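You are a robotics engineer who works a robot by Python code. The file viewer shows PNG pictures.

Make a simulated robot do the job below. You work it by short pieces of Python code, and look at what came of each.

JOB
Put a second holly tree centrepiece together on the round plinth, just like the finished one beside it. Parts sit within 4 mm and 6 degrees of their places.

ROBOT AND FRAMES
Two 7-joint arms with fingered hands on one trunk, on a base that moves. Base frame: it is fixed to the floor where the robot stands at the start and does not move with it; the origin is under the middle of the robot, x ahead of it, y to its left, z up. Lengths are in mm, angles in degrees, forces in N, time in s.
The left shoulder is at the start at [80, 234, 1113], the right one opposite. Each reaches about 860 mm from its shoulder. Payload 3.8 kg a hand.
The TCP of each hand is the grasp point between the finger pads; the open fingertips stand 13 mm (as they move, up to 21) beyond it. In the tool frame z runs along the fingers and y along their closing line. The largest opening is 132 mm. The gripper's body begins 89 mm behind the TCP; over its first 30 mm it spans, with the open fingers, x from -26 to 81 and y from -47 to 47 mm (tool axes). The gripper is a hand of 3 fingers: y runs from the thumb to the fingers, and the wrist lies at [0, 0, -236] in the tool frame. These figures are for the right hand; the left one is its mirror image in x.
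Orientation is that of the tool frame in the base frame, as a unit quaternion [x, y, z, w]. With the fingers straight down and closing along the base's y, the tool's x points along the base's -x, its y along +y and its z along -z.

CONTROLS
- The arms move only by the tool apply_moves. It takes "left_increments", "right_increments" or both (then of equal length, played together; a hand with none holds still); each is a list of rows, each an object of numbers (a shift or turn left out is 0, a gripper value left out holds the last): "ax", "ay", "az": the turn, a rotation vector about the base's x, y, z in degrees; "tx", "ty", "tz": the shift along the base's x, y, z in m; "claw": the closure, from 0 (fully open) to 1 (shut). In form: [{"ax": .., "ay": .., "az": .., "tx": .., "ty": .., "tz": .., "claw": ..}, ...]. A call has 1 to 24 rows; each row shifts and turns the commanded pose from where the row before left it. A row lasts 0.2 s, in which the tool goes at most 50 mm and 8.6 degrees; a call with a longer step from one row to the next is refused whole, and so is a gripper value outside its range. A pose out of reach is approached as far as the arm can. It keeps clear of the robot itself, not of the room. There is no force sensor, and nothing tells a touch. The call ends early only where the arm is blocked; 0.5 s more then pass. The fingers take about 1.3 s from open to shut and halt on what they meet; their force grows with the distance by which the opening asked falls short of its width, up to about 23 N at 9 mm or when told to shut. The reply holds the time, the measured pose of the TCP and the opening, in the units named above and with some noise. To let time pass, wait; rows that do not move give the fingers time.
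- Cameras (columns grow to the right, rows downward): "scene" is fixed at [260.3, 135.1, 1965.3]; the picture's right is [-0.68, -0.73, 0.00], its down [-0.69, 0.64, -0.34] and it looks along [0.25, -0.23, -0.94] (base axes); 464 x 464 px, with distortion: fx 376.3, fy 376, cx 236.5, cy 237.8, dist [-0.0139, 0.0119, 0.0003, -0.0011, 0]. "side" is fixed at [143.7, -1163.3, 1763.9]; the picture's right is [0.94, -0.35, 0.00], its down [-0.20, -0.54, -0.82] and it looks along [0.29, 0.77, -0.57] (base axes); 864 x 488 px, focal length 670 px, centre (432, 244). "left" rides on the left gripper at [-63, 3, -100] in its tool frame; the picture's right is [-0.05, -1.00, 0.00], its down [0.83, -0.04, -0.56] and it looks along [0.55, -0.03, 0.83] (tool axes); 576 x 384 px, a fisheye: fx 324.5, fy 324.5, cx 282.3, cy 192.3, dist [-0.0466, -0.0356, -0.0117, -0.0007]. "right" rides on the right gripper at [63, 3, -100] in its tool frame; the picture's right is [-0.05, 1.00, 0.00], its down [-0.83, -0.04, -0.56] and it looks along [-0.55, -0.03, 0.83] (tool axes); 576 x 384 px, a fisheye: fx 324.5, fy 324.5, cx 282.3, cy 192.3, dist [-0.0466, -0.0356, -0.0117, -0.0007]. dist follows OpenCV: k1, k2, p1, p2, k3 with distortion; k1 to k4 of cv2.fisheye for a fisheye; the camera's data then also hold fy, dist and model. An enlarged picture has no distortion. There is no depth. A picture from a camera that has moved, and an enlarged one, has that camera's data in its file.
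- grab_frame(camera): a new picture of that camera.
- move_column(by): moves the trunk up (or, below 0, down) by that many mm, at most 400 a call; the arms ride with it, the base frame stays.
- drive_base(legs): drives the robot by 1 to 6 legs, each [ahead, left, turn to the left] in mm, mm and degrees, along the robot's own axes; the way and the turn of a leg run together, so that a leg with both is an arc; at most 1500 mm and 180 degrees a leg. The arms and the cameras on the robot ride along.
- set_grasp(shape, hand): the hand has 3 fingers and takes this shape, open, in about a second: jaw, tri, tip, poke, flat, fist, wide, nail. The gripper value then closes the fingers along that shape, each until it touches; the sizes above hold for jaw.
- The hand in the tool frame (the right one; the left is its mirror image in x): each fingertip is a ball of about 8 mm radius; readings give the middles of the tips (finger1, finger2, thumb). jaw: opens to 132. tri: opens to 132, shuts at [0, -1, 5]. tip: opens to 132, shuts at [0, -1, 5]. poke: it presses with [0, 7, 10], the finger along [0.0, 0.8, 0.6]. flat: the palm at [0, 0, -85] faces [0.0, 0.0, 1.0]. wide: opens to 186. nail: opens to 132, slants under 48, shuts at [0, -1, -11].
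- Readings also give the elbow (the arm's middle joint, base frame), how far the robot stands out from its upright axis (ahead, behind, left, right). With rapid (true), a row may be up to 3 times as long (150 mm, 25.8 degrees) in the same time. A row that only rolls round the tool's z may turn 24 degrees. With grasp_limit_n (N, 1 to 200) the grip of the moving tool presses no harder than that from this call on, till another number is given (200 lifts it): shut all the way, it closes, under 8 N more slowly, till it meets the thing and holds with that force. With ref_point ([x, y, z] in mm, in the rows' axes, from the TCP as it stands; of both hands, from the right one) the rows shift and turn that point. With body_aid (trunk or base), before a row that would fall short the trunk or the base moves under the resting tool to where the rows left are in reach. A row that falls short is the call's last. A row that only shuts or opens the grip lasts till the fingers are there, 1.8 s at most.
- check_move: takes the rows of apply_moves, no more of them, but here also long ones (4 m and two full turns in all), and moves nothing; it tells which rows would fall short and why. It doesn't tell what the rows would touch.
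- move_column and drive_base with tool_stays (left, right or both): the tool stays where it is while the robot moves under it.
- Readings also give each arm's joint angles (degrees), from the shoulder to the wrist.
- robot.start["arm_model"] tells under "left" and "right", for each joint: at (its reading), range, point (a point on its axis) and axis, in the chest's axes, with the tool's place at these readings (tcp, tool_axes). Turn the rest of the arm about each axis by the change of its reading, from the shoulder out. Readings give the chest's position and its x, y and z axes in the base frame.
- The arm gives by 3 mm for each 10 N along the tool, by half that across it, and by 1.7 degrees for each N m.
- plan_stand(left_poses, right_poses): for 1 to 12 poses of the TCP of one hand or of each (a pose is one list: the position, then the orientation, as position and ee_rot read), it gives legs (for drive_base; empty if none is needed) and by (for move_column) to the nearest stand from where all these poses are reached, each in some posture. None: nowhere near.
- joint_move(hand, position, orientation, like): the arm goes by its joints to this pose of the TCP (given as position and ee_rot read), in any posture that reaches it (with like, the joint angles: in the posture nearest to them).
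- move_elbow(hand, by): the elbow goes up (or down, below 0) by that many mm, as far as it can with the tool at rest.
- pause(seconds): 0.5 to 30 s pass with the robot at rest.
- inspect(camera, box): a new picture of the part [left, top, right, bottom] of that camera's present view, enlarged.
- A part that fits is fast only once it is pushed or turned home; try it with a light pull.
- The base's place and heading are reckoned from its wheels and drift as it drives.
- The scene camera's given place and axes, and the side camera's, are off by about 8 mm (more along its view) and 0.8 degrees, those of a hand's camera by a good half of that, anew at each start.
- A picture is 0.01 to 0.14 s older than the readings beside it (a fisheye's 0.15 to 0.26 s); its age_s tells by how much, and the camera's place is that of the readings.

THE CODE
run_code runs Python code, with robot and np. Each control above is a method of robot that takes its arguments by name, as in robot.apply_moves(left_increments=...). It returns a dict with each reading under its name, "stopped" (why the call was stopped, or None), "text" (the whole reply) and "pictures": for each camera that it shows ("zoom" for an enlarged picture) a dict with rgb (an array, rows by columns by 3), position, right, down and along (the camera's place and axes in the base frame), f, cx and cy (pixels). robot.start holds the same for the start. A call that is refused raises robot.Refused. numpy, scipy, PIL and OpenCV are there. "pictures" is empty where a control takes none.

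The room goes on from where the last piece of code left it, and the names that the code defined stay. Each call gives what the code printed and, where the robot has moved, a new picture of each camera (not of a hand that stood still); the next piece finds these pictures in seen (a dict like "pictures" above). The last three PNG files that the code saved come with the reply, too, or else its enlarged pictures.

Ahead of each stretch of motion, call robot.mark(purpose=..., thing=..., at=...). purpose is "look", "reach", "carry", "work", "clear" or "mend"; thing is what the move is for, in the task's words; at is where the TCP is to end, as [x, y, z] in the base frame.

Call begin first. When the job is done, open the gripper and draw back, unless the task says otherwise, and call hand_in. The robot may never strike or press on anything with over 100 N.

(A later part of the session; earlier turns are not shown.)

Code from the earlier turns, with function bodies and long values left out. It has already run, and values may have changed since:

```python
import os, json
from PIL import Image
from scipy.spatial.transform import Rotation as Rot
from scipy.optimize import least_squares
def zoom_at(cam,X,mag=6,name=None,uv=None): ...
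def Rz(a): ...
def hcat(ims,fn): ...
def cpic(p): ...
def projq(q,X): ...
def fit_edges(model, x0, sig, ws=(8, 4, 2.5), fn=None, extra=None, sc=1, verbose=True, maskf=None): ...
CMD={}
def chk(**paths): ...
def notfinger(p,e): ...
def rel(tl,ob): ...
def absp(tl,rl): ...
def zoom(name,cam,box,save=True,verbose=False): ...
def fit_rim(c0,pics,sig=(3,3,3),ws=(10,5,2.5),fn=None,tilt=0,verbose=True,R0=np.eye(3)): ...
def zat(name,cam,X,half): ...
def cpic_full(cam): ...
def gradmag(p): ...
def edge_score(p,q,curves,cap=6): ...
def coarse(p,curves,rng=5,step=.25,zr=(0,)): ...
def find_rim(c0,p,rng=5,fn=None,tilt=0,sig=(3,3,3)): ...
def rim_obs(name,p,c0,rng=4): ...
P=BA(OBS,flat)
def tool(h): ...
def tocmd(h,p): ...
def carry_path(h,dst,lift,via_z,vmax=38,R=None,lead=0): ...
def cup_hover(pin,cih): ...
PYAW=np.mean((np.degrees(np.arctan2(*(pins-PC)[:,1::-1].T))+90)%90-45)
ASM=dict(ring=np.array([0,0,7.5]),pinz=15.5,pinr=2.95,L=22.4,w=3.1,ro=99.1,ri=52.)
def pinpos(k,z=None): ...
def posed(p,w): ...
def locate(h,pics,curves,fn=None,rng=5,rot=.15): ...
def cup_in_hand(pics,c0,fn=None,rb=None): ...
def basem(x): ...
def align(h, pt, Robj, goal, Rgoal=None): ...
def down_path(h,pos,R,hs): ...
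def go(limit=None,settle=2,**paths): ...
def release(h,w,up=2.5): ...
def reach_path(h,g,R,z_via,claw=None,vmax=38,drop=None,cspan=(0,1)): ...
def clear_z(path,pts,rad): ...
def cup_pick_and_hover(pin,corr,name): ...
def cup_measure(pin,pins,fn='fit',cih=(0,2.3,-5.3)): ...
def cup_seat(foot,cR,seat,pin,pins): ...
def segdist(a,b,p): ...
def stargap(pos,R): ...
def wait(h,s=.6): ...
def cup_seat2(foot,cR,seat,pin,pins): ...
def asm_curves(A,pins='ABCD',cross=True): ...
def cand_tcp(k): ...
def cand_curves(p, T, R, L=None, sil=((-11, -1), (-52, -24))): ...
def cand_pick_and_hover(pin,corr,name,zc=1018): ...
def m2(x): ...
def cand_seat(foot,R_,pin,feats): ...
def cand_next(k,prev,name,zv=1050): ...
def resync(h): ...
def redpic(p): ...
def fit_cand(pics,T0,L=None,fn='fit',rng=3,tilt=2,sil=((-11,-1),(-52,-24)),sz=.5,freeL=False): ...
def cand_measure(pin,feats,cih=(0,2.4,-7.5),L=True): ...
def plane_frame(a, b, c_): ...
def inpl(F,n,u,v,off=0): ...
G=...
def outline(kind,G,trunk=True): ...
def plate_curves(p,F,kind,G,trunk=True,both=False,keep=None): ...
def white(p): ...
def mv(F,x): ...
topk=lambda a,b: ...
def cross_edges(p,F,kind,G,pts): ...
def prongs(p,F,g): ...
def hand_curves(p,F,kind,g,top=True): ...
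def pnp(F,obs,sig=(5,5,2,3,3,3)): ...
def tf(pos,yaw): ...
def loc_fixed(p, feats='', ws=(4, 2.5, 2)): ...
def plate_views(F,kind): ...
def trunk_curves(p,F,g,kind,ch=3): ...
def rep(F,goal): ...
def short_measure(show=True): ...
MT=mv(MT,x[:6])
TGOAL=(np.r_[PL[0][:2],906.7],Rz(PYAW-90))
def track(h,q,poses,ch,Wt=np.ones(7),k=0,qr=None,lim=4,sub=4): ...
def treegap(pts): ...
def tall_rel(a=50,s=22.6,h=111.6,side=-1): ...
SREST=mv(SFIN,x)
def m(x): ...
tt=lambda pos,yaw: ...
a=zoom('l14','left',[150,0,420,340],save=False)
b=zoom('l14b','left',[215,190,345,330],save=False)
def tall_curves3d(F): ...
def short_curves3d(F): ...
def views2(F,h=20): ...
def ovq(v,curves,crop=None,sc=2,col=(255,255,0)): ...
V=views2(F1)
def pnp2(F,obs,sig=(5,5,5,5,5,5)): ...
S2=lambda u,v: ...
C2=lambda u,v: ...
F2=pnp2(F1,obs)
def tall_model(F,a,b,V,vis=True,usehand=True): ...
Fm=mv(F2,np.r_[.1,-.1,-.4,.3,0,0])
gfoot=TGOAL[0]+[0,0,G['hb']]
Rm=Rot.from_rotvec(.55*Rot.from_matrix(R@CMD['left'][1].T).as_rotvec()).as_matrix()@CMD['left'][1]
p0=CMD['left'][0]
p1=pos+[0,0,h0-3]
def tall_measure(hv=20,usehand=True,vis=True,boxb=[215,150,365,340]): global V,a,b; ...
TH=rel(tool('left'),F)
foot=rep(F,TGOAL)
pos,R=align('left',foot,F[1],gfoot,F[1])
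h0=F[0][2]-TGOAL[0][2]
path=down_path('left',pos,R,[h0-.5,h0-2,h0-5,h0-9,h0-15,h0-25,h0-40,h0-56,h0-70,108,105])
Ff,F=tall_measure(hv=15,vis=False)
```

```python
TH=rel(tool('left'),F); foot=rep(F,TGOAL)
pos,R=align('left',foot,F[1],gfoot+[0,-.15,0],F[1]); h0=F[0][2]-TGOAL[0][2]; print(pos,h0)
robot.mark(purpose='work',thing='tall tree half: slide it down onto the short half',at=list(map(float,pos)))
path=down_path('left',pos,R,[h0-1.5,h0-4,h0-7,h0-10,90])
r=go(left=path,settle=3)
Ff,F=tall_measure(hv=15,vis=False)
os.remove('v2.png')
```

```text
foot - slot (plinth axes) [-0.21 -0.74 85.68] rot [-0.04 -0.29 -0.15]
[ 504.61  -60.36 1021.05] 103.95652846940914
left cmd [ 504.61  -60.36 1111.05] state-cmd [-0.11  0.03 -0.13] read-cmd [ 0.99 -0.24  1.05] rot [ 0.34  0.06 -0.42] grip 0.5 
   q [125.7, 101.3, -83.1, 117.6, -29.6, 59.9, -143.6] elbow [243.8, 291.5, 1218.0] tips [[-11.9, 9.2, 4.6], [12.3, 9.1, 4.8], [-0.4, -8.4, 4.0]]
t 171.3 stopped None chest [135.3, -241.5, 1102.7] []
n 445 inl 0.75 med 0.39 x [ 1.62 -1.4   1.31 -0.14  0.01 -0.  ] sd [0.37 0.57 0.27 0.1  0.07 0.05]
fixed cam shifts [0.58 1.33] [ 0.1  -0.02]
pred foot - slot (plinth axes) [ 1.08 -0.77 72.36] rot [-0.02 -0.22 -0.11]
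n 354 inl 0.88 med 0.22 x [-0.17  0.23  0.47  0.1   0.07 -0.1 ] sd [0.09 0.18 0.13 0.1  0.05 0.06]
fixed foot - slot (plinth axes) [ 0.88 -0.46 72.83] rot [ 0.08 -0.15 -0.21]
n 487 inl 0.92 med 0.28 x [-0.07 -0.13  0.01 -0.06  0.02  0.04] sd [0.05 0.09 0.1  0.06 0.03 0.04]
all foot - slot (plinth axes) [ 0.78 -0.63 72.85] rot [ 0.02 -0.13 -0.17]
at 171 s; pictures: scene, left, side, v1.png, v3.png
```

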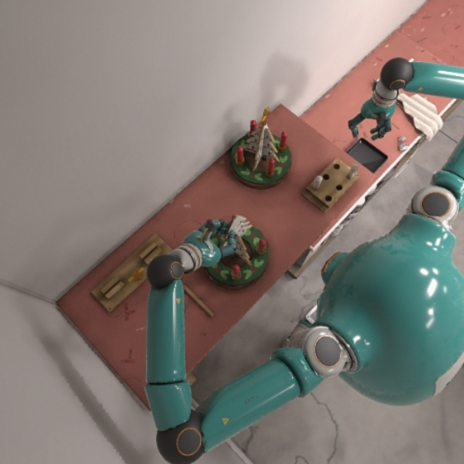

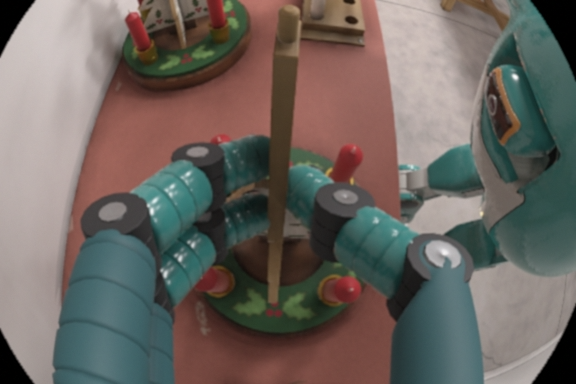

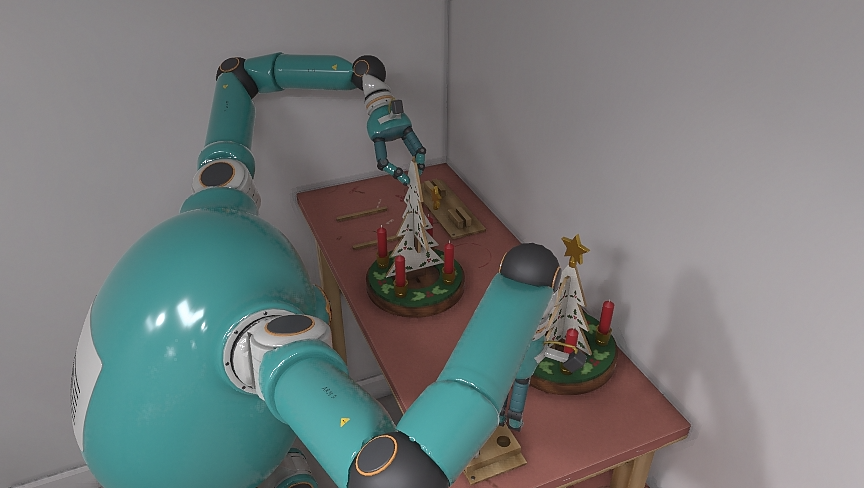

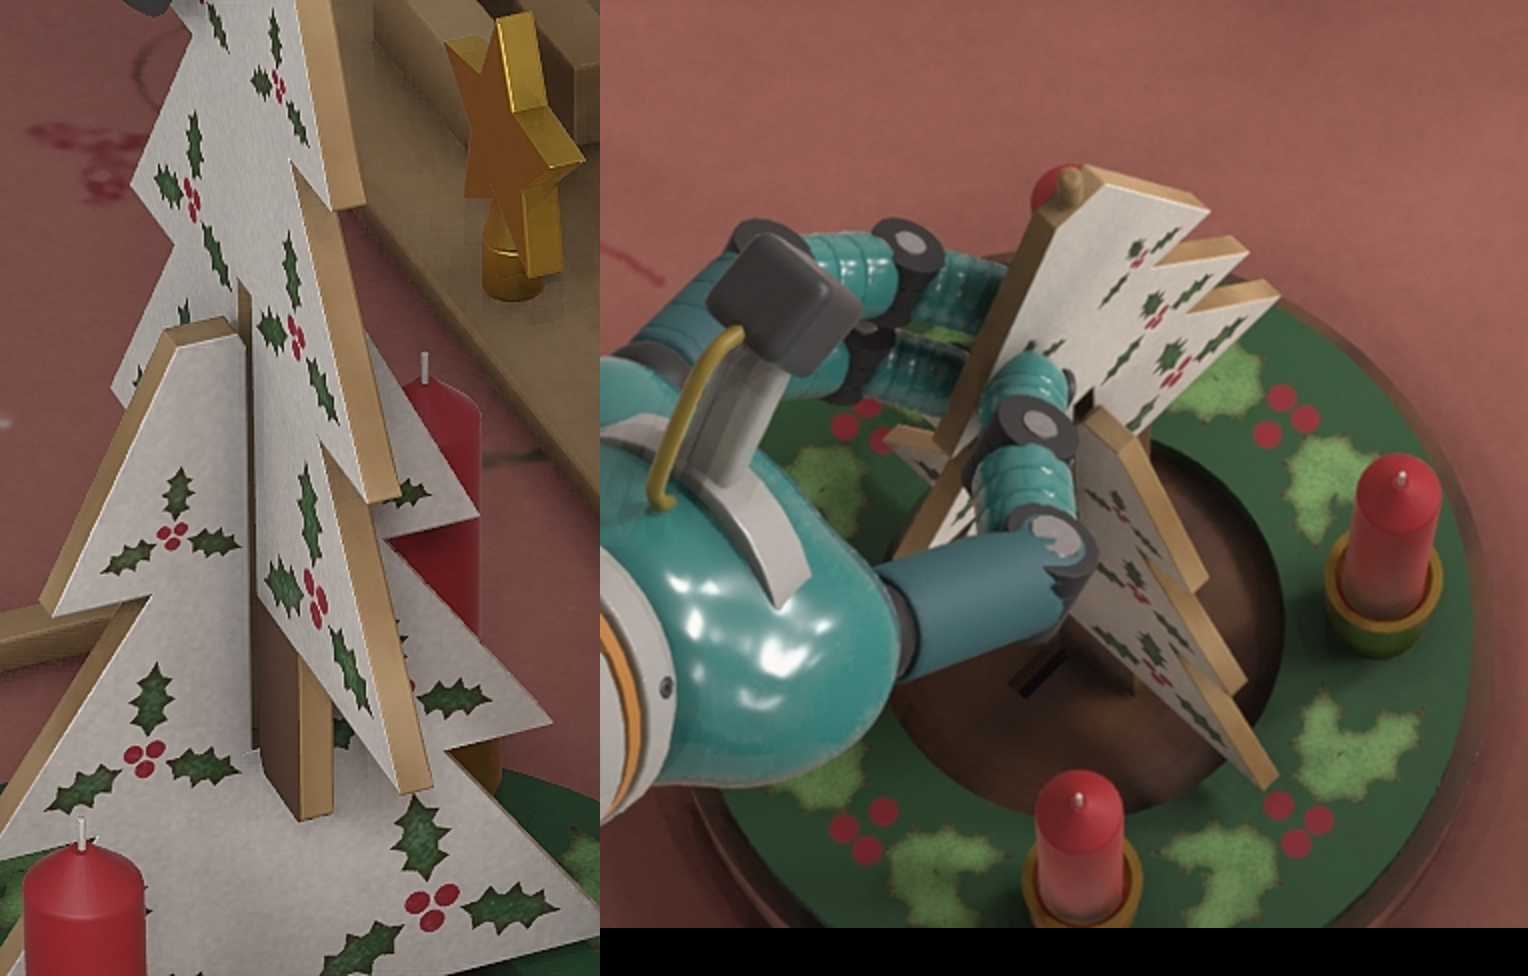

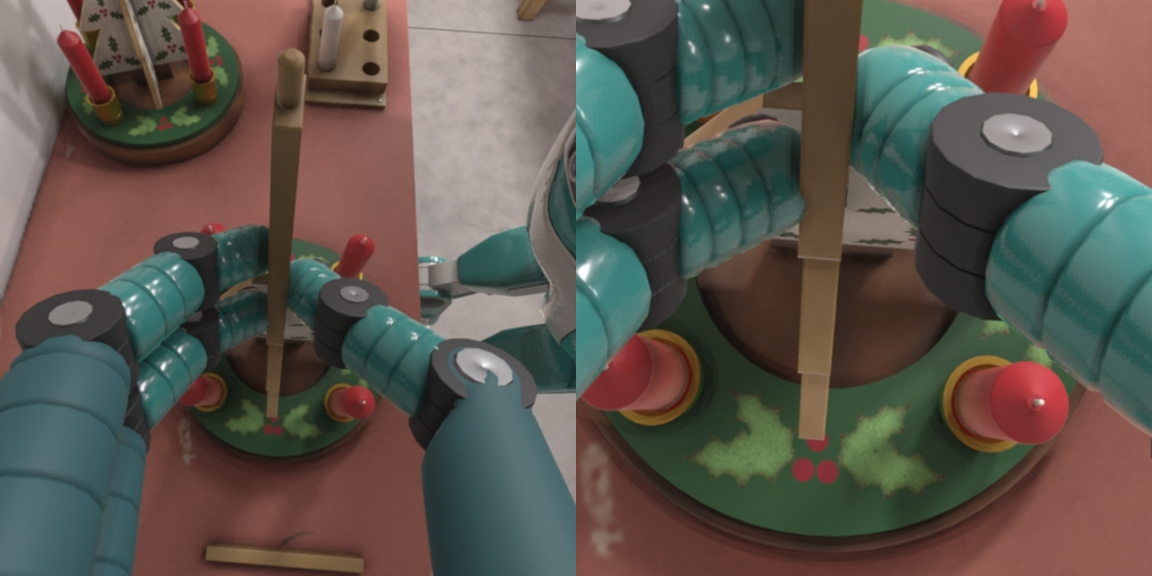

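```python
TH=rel(tool('left'),F); foot=rep(F,TGOAL)
pos,R=align('left',foot,F[1],gfoot+[.15,-.25,0],F[1]); h0=F[0][2]-TGOAL[0][2]; print(pos,h0)
path=down_path('left',pos,R,[h0-2,h0-5,h0-8,h0-12,h0-18,h0-27,h0-38,h0-49,h0-58,27,24])
r=go(left=path,settle=3)
Ff,F=tall_measure(hv=25,vis=False)
os.remove('v2.png')
```

```text
foot - slot (plinth axes) [ 0.78 -0.63 72.85] rot [ 0.02 -0.13 -0.17]
[ 503.94  -60.01 1019.92] 91.12559927138068
left cmd [ 503.94  -60.01 1043.92] state-cmd [-0.11 -0.15 -0.  ] read-cmd [-0.04  0.31 -0.22] rot [ 0.16 -0.06  0.09] grip 0.5 
   q [117.2, 102.3, -85.8, 122.9, -32.1, 51.2, -150.1] elbow [241.4, 297.2, 1201.4] tips [[-12.0, 8.8, 4.8], [12.2, 8.8, 5.0], [-0.5, -7.8, 4.2]]
t 174.2 stopped None chest [135.3, -241.5, 1102.7] []
n 328 inl 0.75 med 0.37 x [ 0.58 -1.99  0.61  0.04  0.   -0.07] sd [0.28 0.33 0.21 0.07 0.06 0.06]
fixed cam shifts [0.56 1.4 ] [0.09 0.  ]
pred foot - slot (plinth axes) [-0.66 -0.62  5.03] rot [ 0.03 -0.17  0.27]
n 273 inl 0.84 med 0.36 x [ 0.07  0.03 -0.19 -0.09  0.12 -0.09] sd [0.11 0.24 0.2  0.15 0.06 0.12]
fixed foot - slot (plinth axes) [-0.68 -0.65  4.83] rot [-0.06 -0.05  0.19]
n 420 inl 0.88 med 0.38 x [ 0.05  0.13 -0.13  0.21 -0.13  0.18] sd [0.06 0.1  0.17 0.07 0.03 0.05]
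all foot - slot (plinth axes) [-0.53 -0.39  4.71] rot [ 0.16 -0.18  0.37]
at 174 s; pictures: scene, left, side, v1.png, v3.png
```

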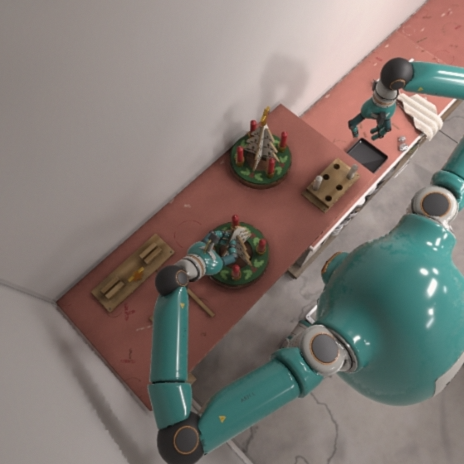

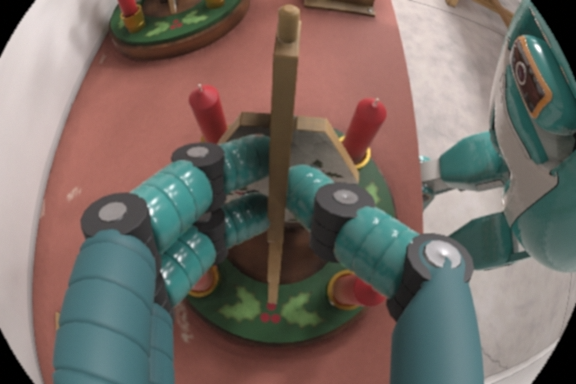

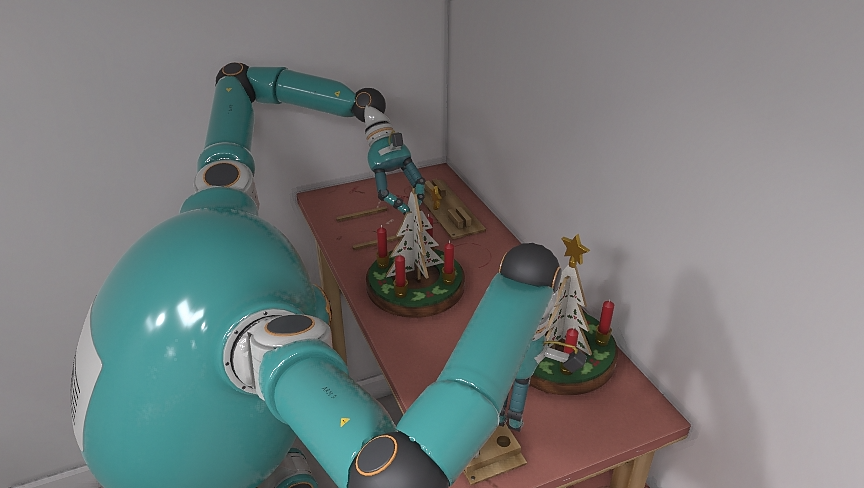

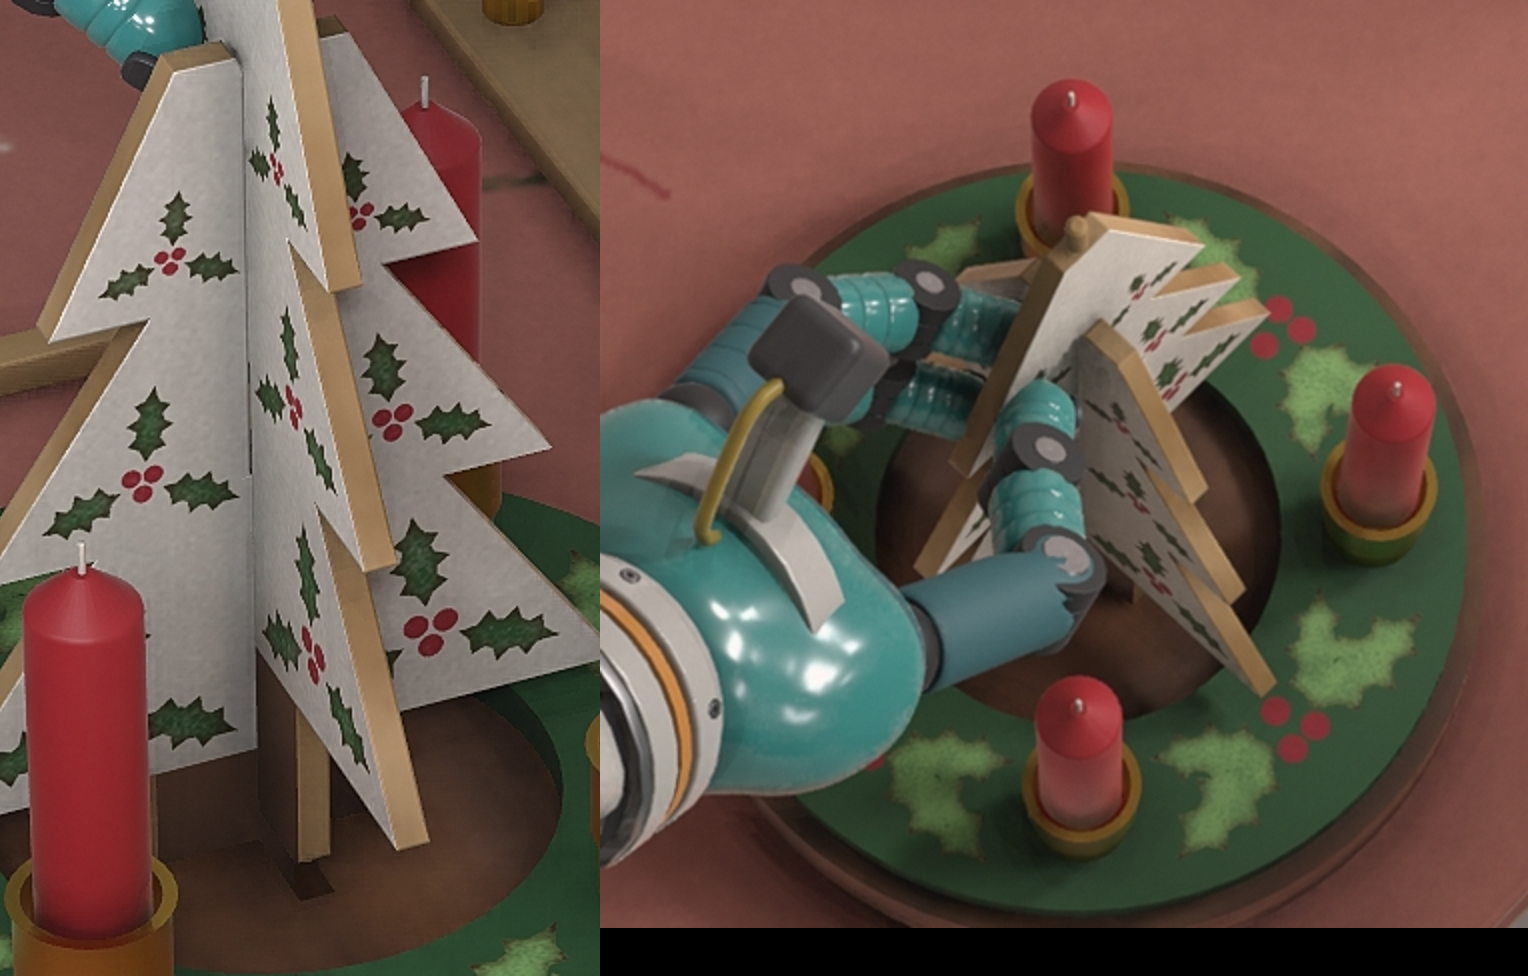

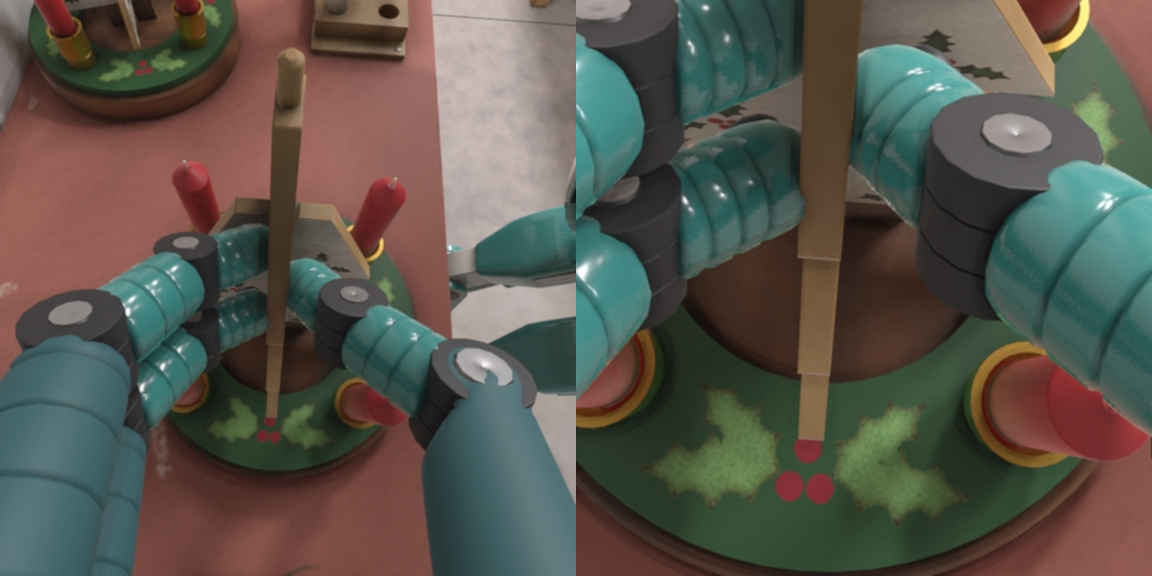

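```python
TH=rel(tool('left'),F); foot=rep(F,TGOAL)
pos,R=align('left',foot,F[1],gfoot+[-.15,-.1,0],F[1]); h0=F[0][2]-TGOAL[0][2]; print(pos,h0)
path=down_path('left',pos,R,[h0-2,h0-5,h0-8,h0-11,7,3,0,-2])
r=go(left=path,settle=3)
Ff,F=tall_measure(hv=45,vis=False)
os.remove('v3.png')
```

```text
foot - slot (plinth axes) [-0.53 -0.39  4.71] rot [ 0.16 -0.18  0.37]
[ 504.31  -59.7  1020.93] 22.985752549403742
left cmd [ 504.31  -59.7  1018.93] state-cmd [-0.14 -0.3  -0.02] read-cmd [-0.61 -1.3  -0.03] rot [ 0.16 -0.06  0.09] grip 0.5 
   q [114.1, 102.1, -86.7, 123.8, -32.8, 48.5, -152.9] elbow [241.6, 297.8, 1197.3] tips [[-12.1, 8.4, 4.9], [12.1, 9.4, 5.2], [0.0, -8.0, 3.5]]
t 176.5 stopped None chest [135.2, -241.5, 1102.7] []
n 276 inl 0.77 med 0.43 x [ 0.44 -1.48  2.44  0.   -0.01 -0.08] sd [0.29 0.24 0.21 0.06 0.07 0.06]
fixed cam shifts [0.56 1.35] [0.11 0.04]
pred foot - slot (plinth axes) [ -0.2    0.26 -18.45] rot [ 0.17 -0.21  0.39]
n 298 inl 0.81 med 0.33 x [-0.05  0.18  0.25 -0.11 -0.   -0.03] sd [0.1  0.22 0.18 0.13 0.06 0.1 ]
fixed foot - slot (plinth axes) [ -0.24   0.36 -18.2 ] rot [ 0.07 -0.21  0.36]
n 438 inl 0.86 med 0.35 x [ 0.   -0.23  0.18 -0.01 -0.06 -0.08] sd [0.06 0.15 0.16 0.09 0.03 0.05]
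all foot - slot (plinth axes) [ -0.21   0.12 -18.01] rot [ 0.06 -0.27  0.28]
at 177 s; pictures: scene, left, side, v1.png, v2.png
```

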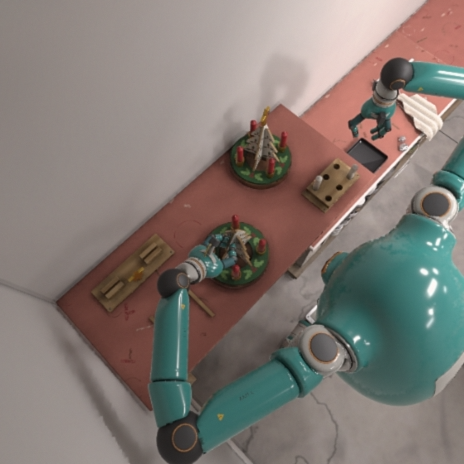

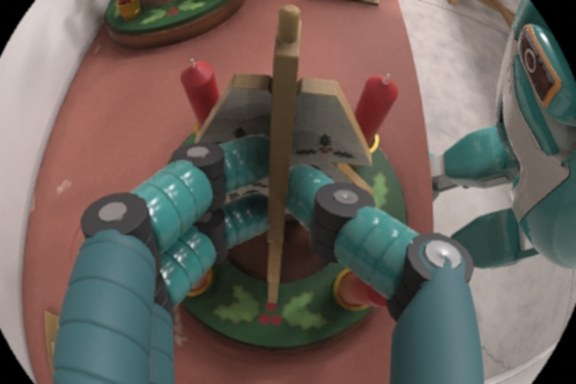

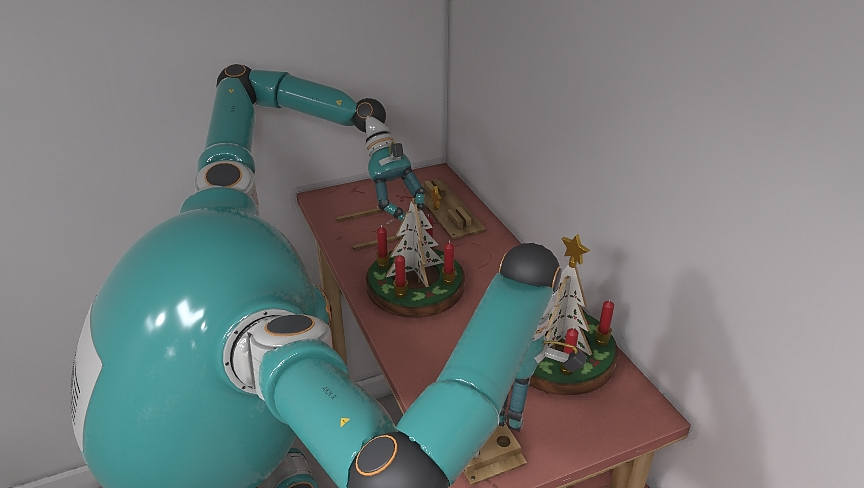

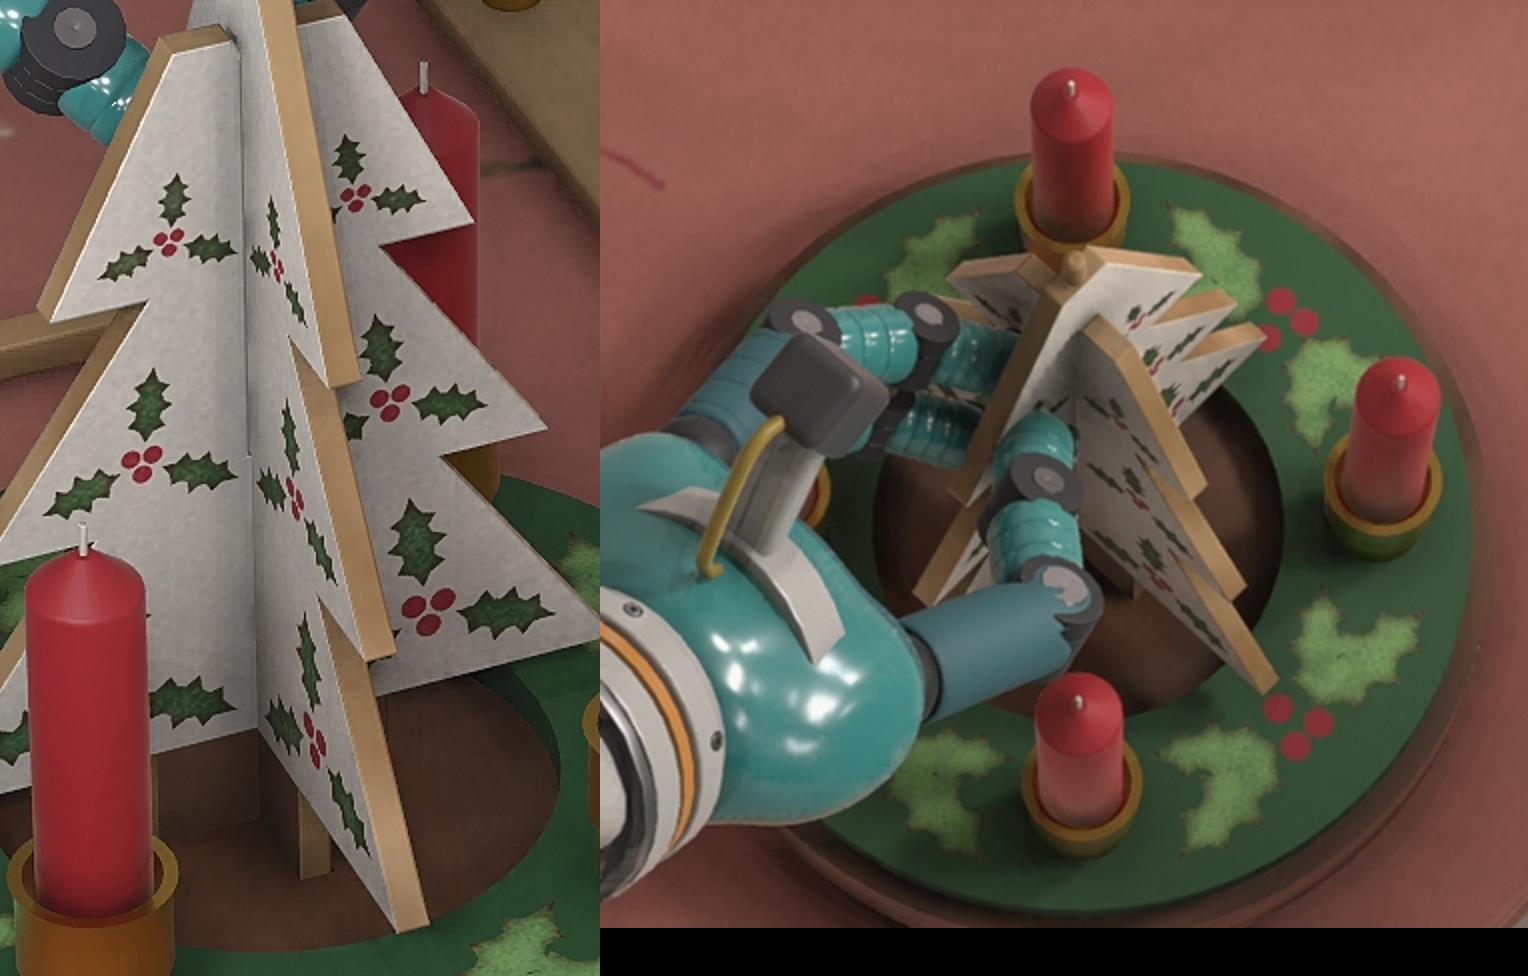

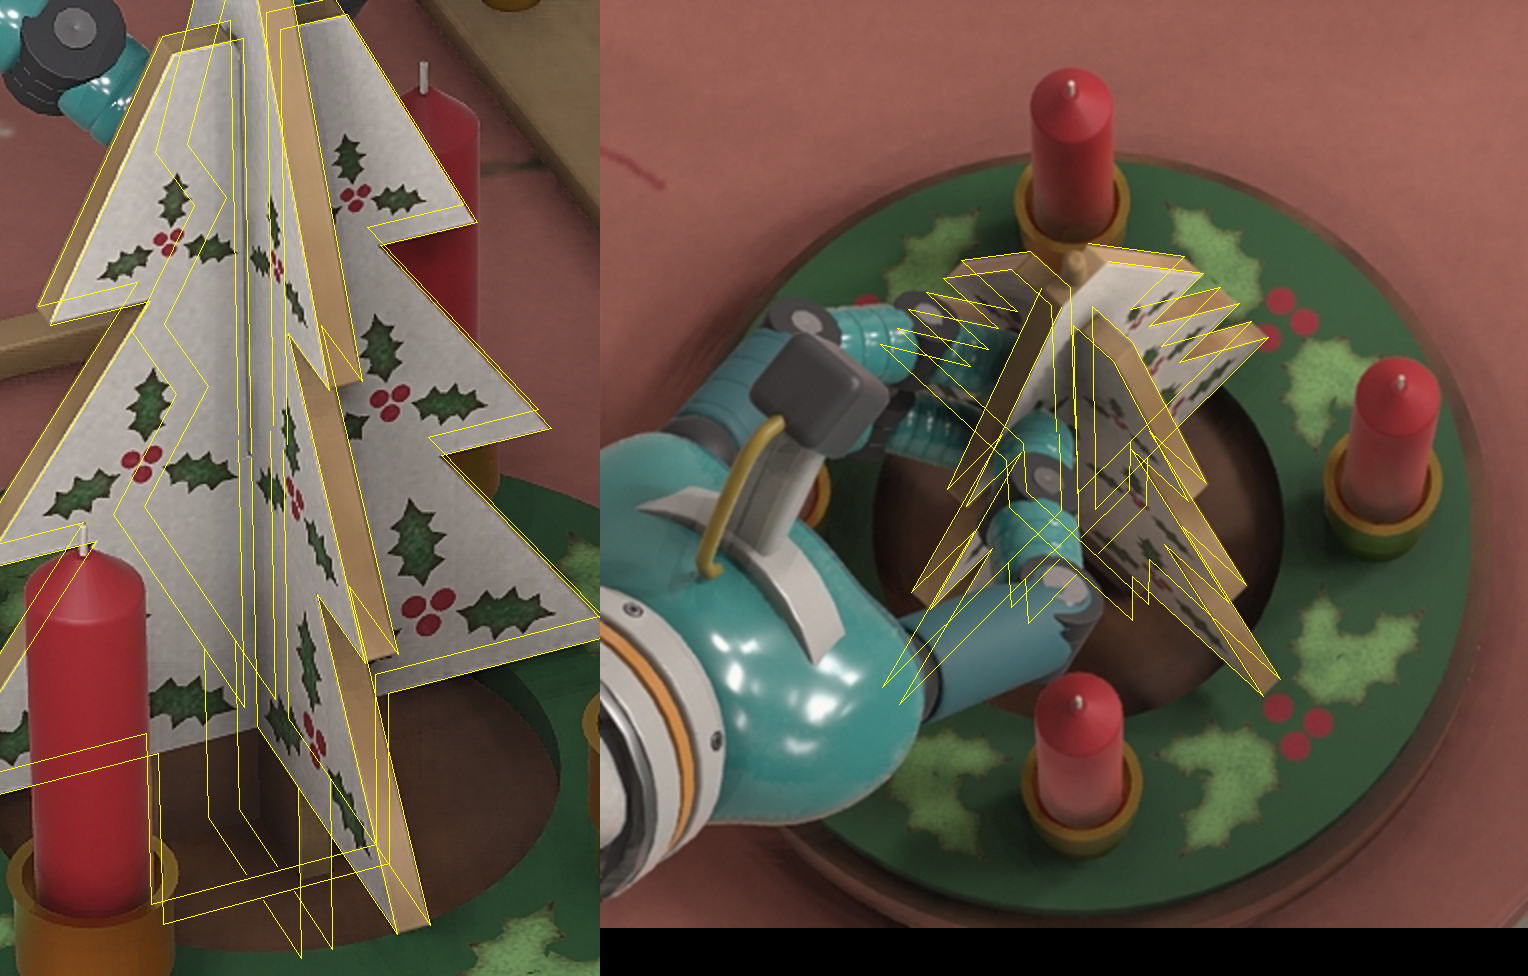

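```python
TREST=F
print({k:P[k] for k in P if k.startswith('st')}); print(MT)
s1=zoom_at('side',[653,175,900]); s2=zoom_at('side',[691,-376,1100]); t1=zoom_at('scene',[653,175,900]); t2=zoom_at('scene',[691,-376,1100])
def crop_at(p,X,w,h,sc):
    u,v=projq(p['q'] if 'q' in p else cpic(p),np.array([X],float))[0]; l,t=int(u-w/2),int(v-h/2); print('crop',l,t,sc)
    return Image.fromarray(p.get('p',p)['rgb']).crop((l,t,l+w,t+h)).resize((w*sc,h*sc),Image.BICUBIC)
hcat([crop_at(s1,[653,175,900],160,200,4),crop_at(s2,[691,-376,1100],240,266,3)],'v1')
hcat([crop_at(t1,[653,175,900],150,150,5),crop_at(t2,[691,-376,1100],187,187,4)],'v2')
```

```text
{'stT': array([649.91, 175.39, 934.08]), 'stL': array([648.65, 201.5 , 912.89]), 'stR': array([650.89, 146.47, 915.19]), 'stRb': array([657.58, 146.96, 915.07]), 'stlR': array([650.54, 158.28, 881.8 ]), 'stlL': array([648.6 , 191.08, 883.87])}
(array([ 691.74, -375.65,  906.6 ]), array([[-0.38, -0.92, -0.  ],
       [ 0.92, -0.38,  0.01],
       [-0.  ,  0.  ,  1.  ]]))
crop 350 147 4
crop 327 123 3
crop 175 140 5
crop 133 131 4
at 177 s; pictures: v1.png, v2.png
```

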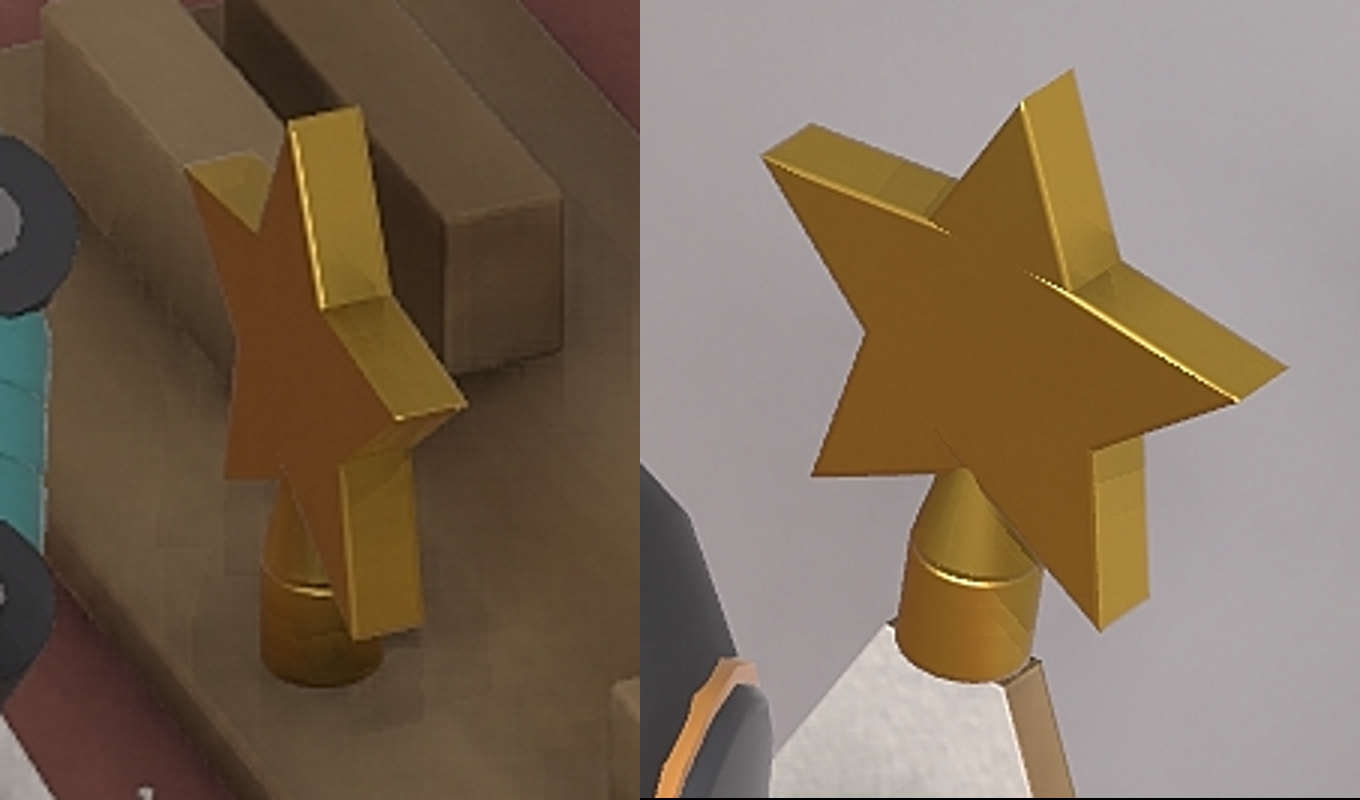

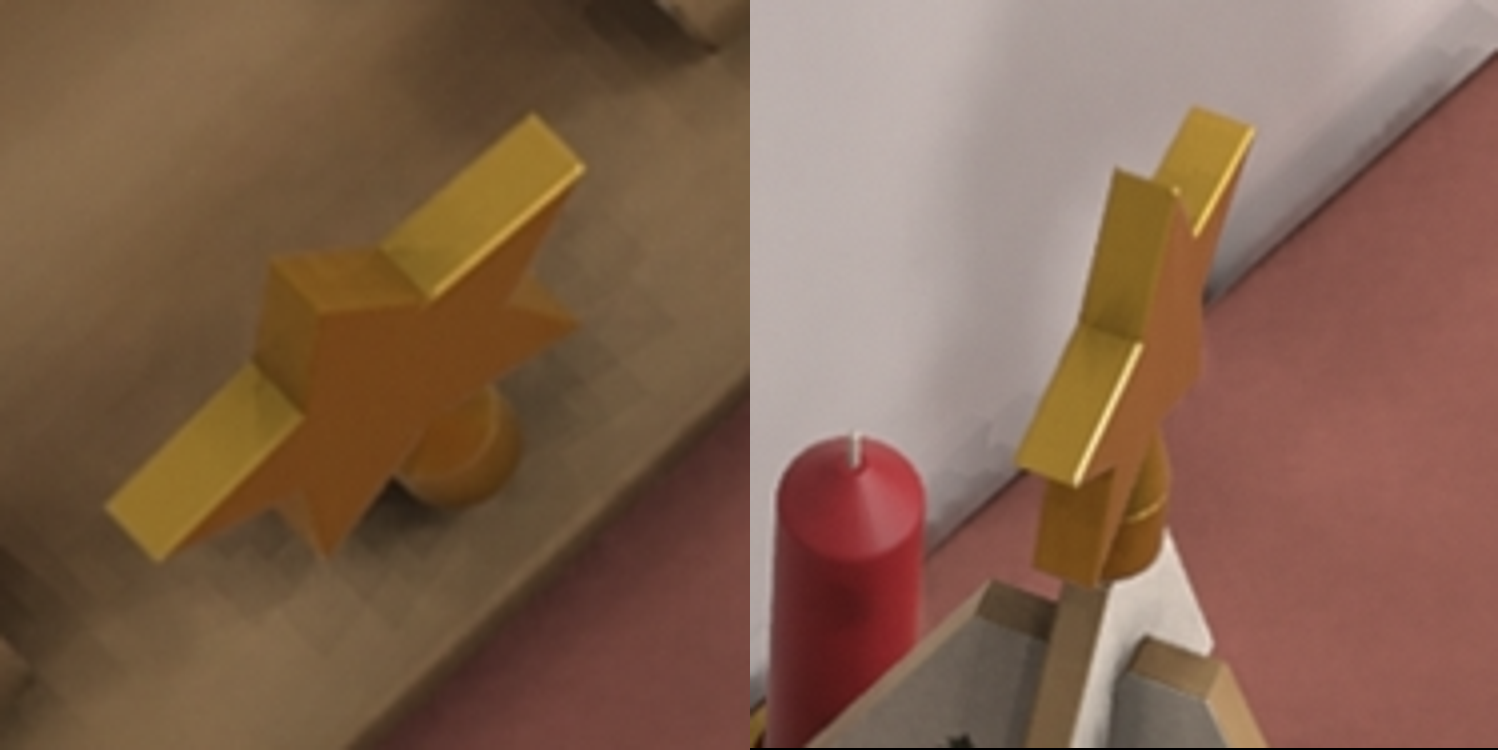

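```python
def spt(k,side,S):
    # k=0 top, going toward +x; even: tips, odd: inner corners
    r=S['ro'] if k%2==0 else S['ri']; an=np.radians(36*k); return np.array([r*np.sin(an),side*S['th']/2,S['hc']+r*np.cos(an)])
cr=lambda l,t,sc,off=0:(lambda u,v:(l+(u-off+.5)/sc-.5,t+(v+.5)/sc-.5))
A1=cr(350,147,4);A2=cr(327,123,3,640);B1=cr(175,140,5);B2=cr(133,131,4,750)
def shifted(p,xx): q=cpic(p); q['cx']+=xx[0]; q['cy']+=xx[1]; return dict(q=q,p=p)
XS=(.56,1.35); XT=(.11,.03)
s1v,s2v,t1v,t2v=shifted(s1,XS),shifted(s2,XS),shifted(t1,XT),shifted(t2,XT)
o1=[(s1v,0,-1,A1(288,120)),(s1v,0,1,A1(360,106)),(s1v,2,-1,A1(397,420)),(s1v,2,1,A1(466,404)),(s1v,8,-1,A1(187,167)),(s1v,4,-1,A1(353,640)),(s1v,4,1,A1(423,626)),(s1v,6,-1,A1(224,478)),(s1v,1,-1,A1(325,309)),(s1v,1,1,A1(390,295)),(s1v,9,-1,A1(258,233)),(s1v,3,-1,A1(340,465)),
(t1v,0,-1,B1(318,315)),(t1v,0,1,B1(272,260)),(t1v,2,-1,B1(586,168)),(t1v,2,1,B1(533,113)),(t1v,8,-1,B1(160,563)),(t1v,8,1,B1(107,508)),(t1v,4,-1,B1(580,324)),(t1v,6,-1,B1(328,560)),(t1v,1,-1,B1(432,298)),(t1v,1,1,B1(380,249)),(t1v,9,-1,B1(303,413)),(t1v,9,1,B1(253,360))]
o2=[(s2v,0,1,A2(1022,102)),(s2v,0,-1,A2(1074,68)),(s2v,8,1,A2(1239,402)),(s2v,8,-1,A2(1288,367)),(s2v,2,1,A2(762,156)),(s2v,2,-1,A2(811,123)),(s2v,6,1,A2(1101,631)),(s2v,6,-1,A2(1149,595)),(s2v,4,1,A2(811,475)),(s2v,9,1,A2(1069,290)),(s2v,9,-1,A2(1120,260)),(s2v,3,1,A2(866,331)),(s2v,7,1,A2(1093,451)),
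(t2v,0,1,B2(1177,188)),(t2v,0,-1,B2(1115,166)),(t2v,8,1,B2(1256,127)),(t2v,8,-1,B2(1194,105)),(t2v,2,1,B2(1077,487)),(t2v,2,-1,B2(1016,465)),(t2v,4,1,B2(1096,587)),(t2v,4,-1,B2(1034,567)),(t2v,1,1,B2(1141,343)),(t2v,1,-1,B2(1081,322))]
FS0=(np.array([653,175,868.]),Rz(PYAW-90)); FM0=(MT[0]+MT[1][:,2]*G['ht'],MT[1])
def f(x):
    S=dict(ro=x[12],ri=x[13],th=x[14],hc=38); r=[]
    for F_,o in((mv(FS0,x[:6]),o1),(mv(FM0,x[6:12]),o2)):
        r+=[projq(v['q'],(F_[0]+F_[1]@spt(k,sd,S))[None])[0]-uv for v,k,sd,uv in o]
    return np.ravel(r)
s=least_squares(f,np.r_[np.zeros(12),29,13,7]); print(s.x.round(2),np.abs(s.fun).max(),np.std(s.fun))
S=dict(ro=s.x[12],ri=s.x[13],th=s.x[14],hc=38.,rs=5.5,hs=10.); FS=mv(FS0,s.x[:6]); FMS=mv(FM0,s.x[6:12])
def star_curves3d(F,S):
    o=[np.array([F[0]+F[1]@spt(k,sd,S) for k in range(11)]) for sd in(1,-1)]
    an=np.linspace(0,2*np.pi,33)
    return o+[F[0]+(F[1]@np.array([S['rs']*np.cos(an),S['rs']*np.sin(an),0*an+h])).T for h in(0,S['hs'])]
hcat([ovq(s1v,star_curves3d(FS,S),(350,147,510,347),4),ovq(s2v,star_curves3d(FMS,S),(327,123,567,389),3)],'v1')
hcat([ovq(t1v,star_curves3d(FS,S),(175,140,325,290),5),ovq(t2v,star_curves3d(FMS,S),(133,131,320,318),4)],'v2')
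print(FS,FMS)
```

```text
[-0.25 -0.9   0.47 -0.18 -0.07 -0.2  -1.01 -0.67 -0.05  0.21 -0.06  0.42 28.8  13.89  7.67] 1.2179157516106898 0.47061618063083255
(array([652.75, 174.1 , 868.47]), array([[ 0.04,  1.  , -0.  ],
       [-1.  ,  0.04,  0.  ],
       [ 0.  ,  0.  ,  1.  ]])) (array([ 690.67, -375.5 , 1069.81]), array([[-0.39, -0.92, -0.  ],
       [ 0.92, -0.39,  0.  ],
       [-0.  , -0.  ,  1.  ]]))
at 177 s; pictures: v1.png, v2.png
```

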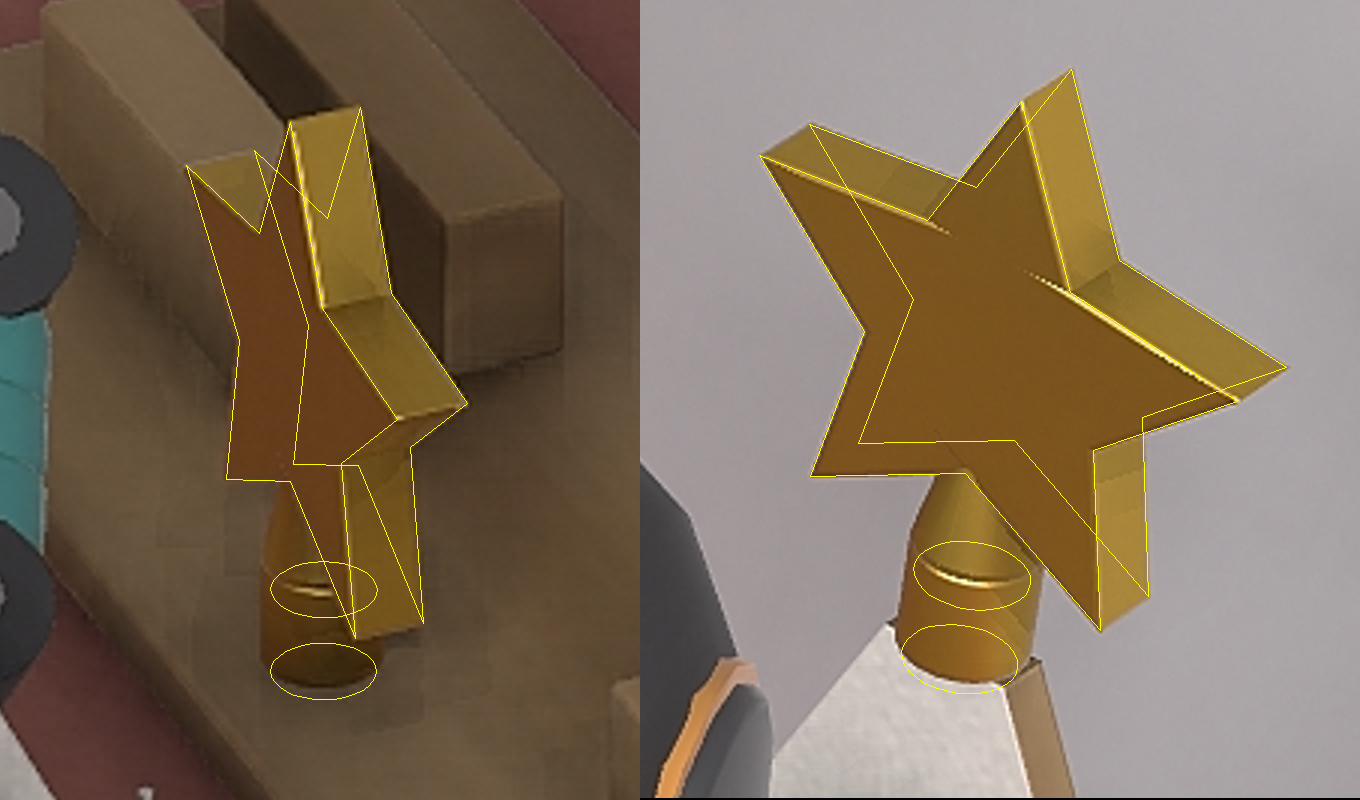

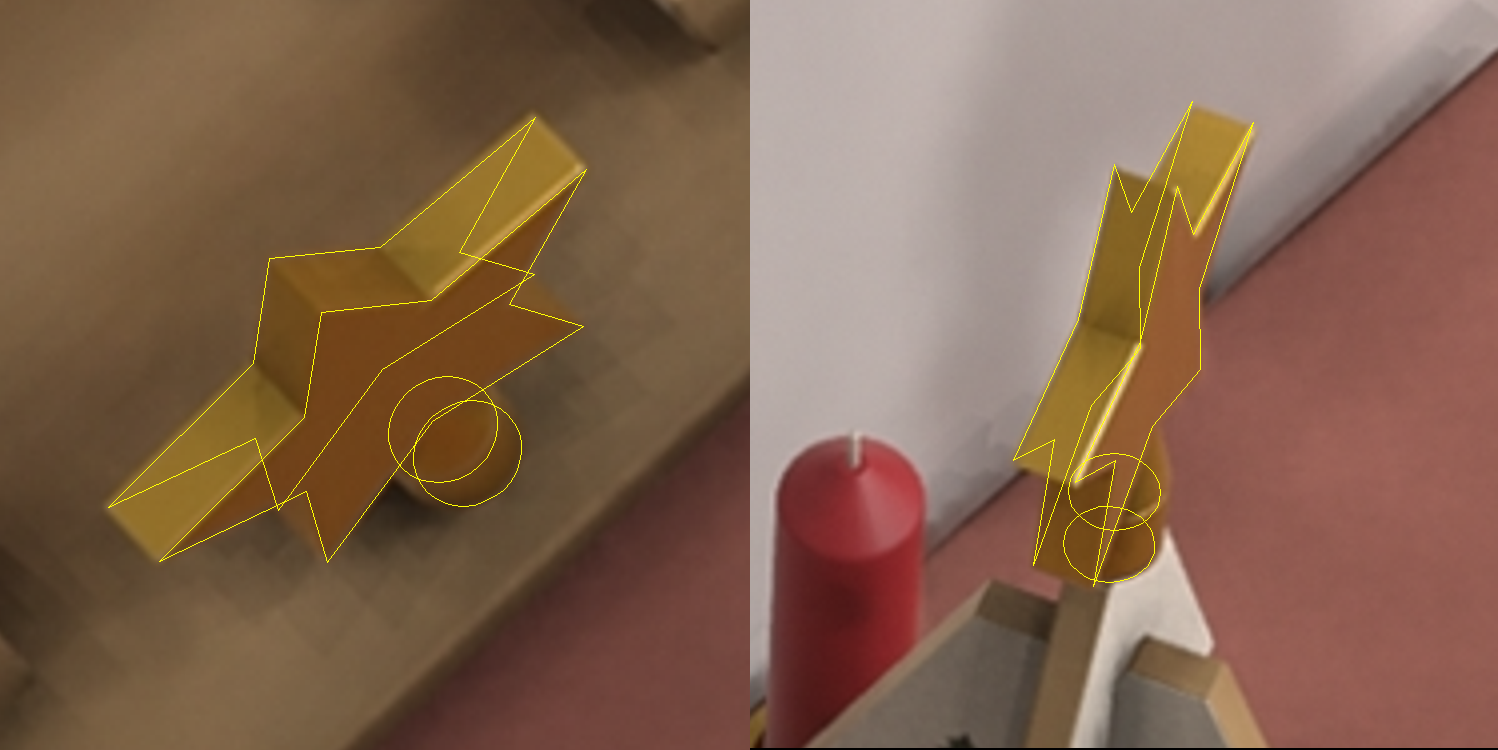

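```python
pg=zoom_at('side',TREST[0]+[0,0,165]); pgv=shifted(pg,XS); pt=zoom_at('scene',TREST[0]+[0,0,165]); ptv=shifted(pt,XT)
def peg3d(F,r=2.5,h0=163.3,h1=175): 
    an=np.linspace(0,2*np.pi,33); return [F[0]+(F[1]@np.array([r*np.cos(an),r*np.sin(an),0*an+h])).T for h in(h0,h1)]+[np.array([F[0]+F[1]@[sx*G['wt'],sy*3,G['ht']] for sx,sy in((1,1),(1,-1),(-1,-1),(-1,1),(1,1))])]
u,v=projq(pgv['q'],(TREST[0]+[0,0,165])[None])[0].astype(int); u2,v2=projq(ptv['q'],(TREST[0]+[0,0,165])[None])[0].astype(int)
hp=zoom('lpeg','left',[255,0,325,70],save=False)
hcat([ovq(pgv,peg3d(TREST),(u-35,v-50,u+35,v+30),8),ovq(ptv,peg3d(TREST),(u2-30,v2-40,u2+30,v2+40),8),ovq(hp,peg3d(TREST),None,1)],'v1')
```

```text
at 177 s; pictures: v1.png
```

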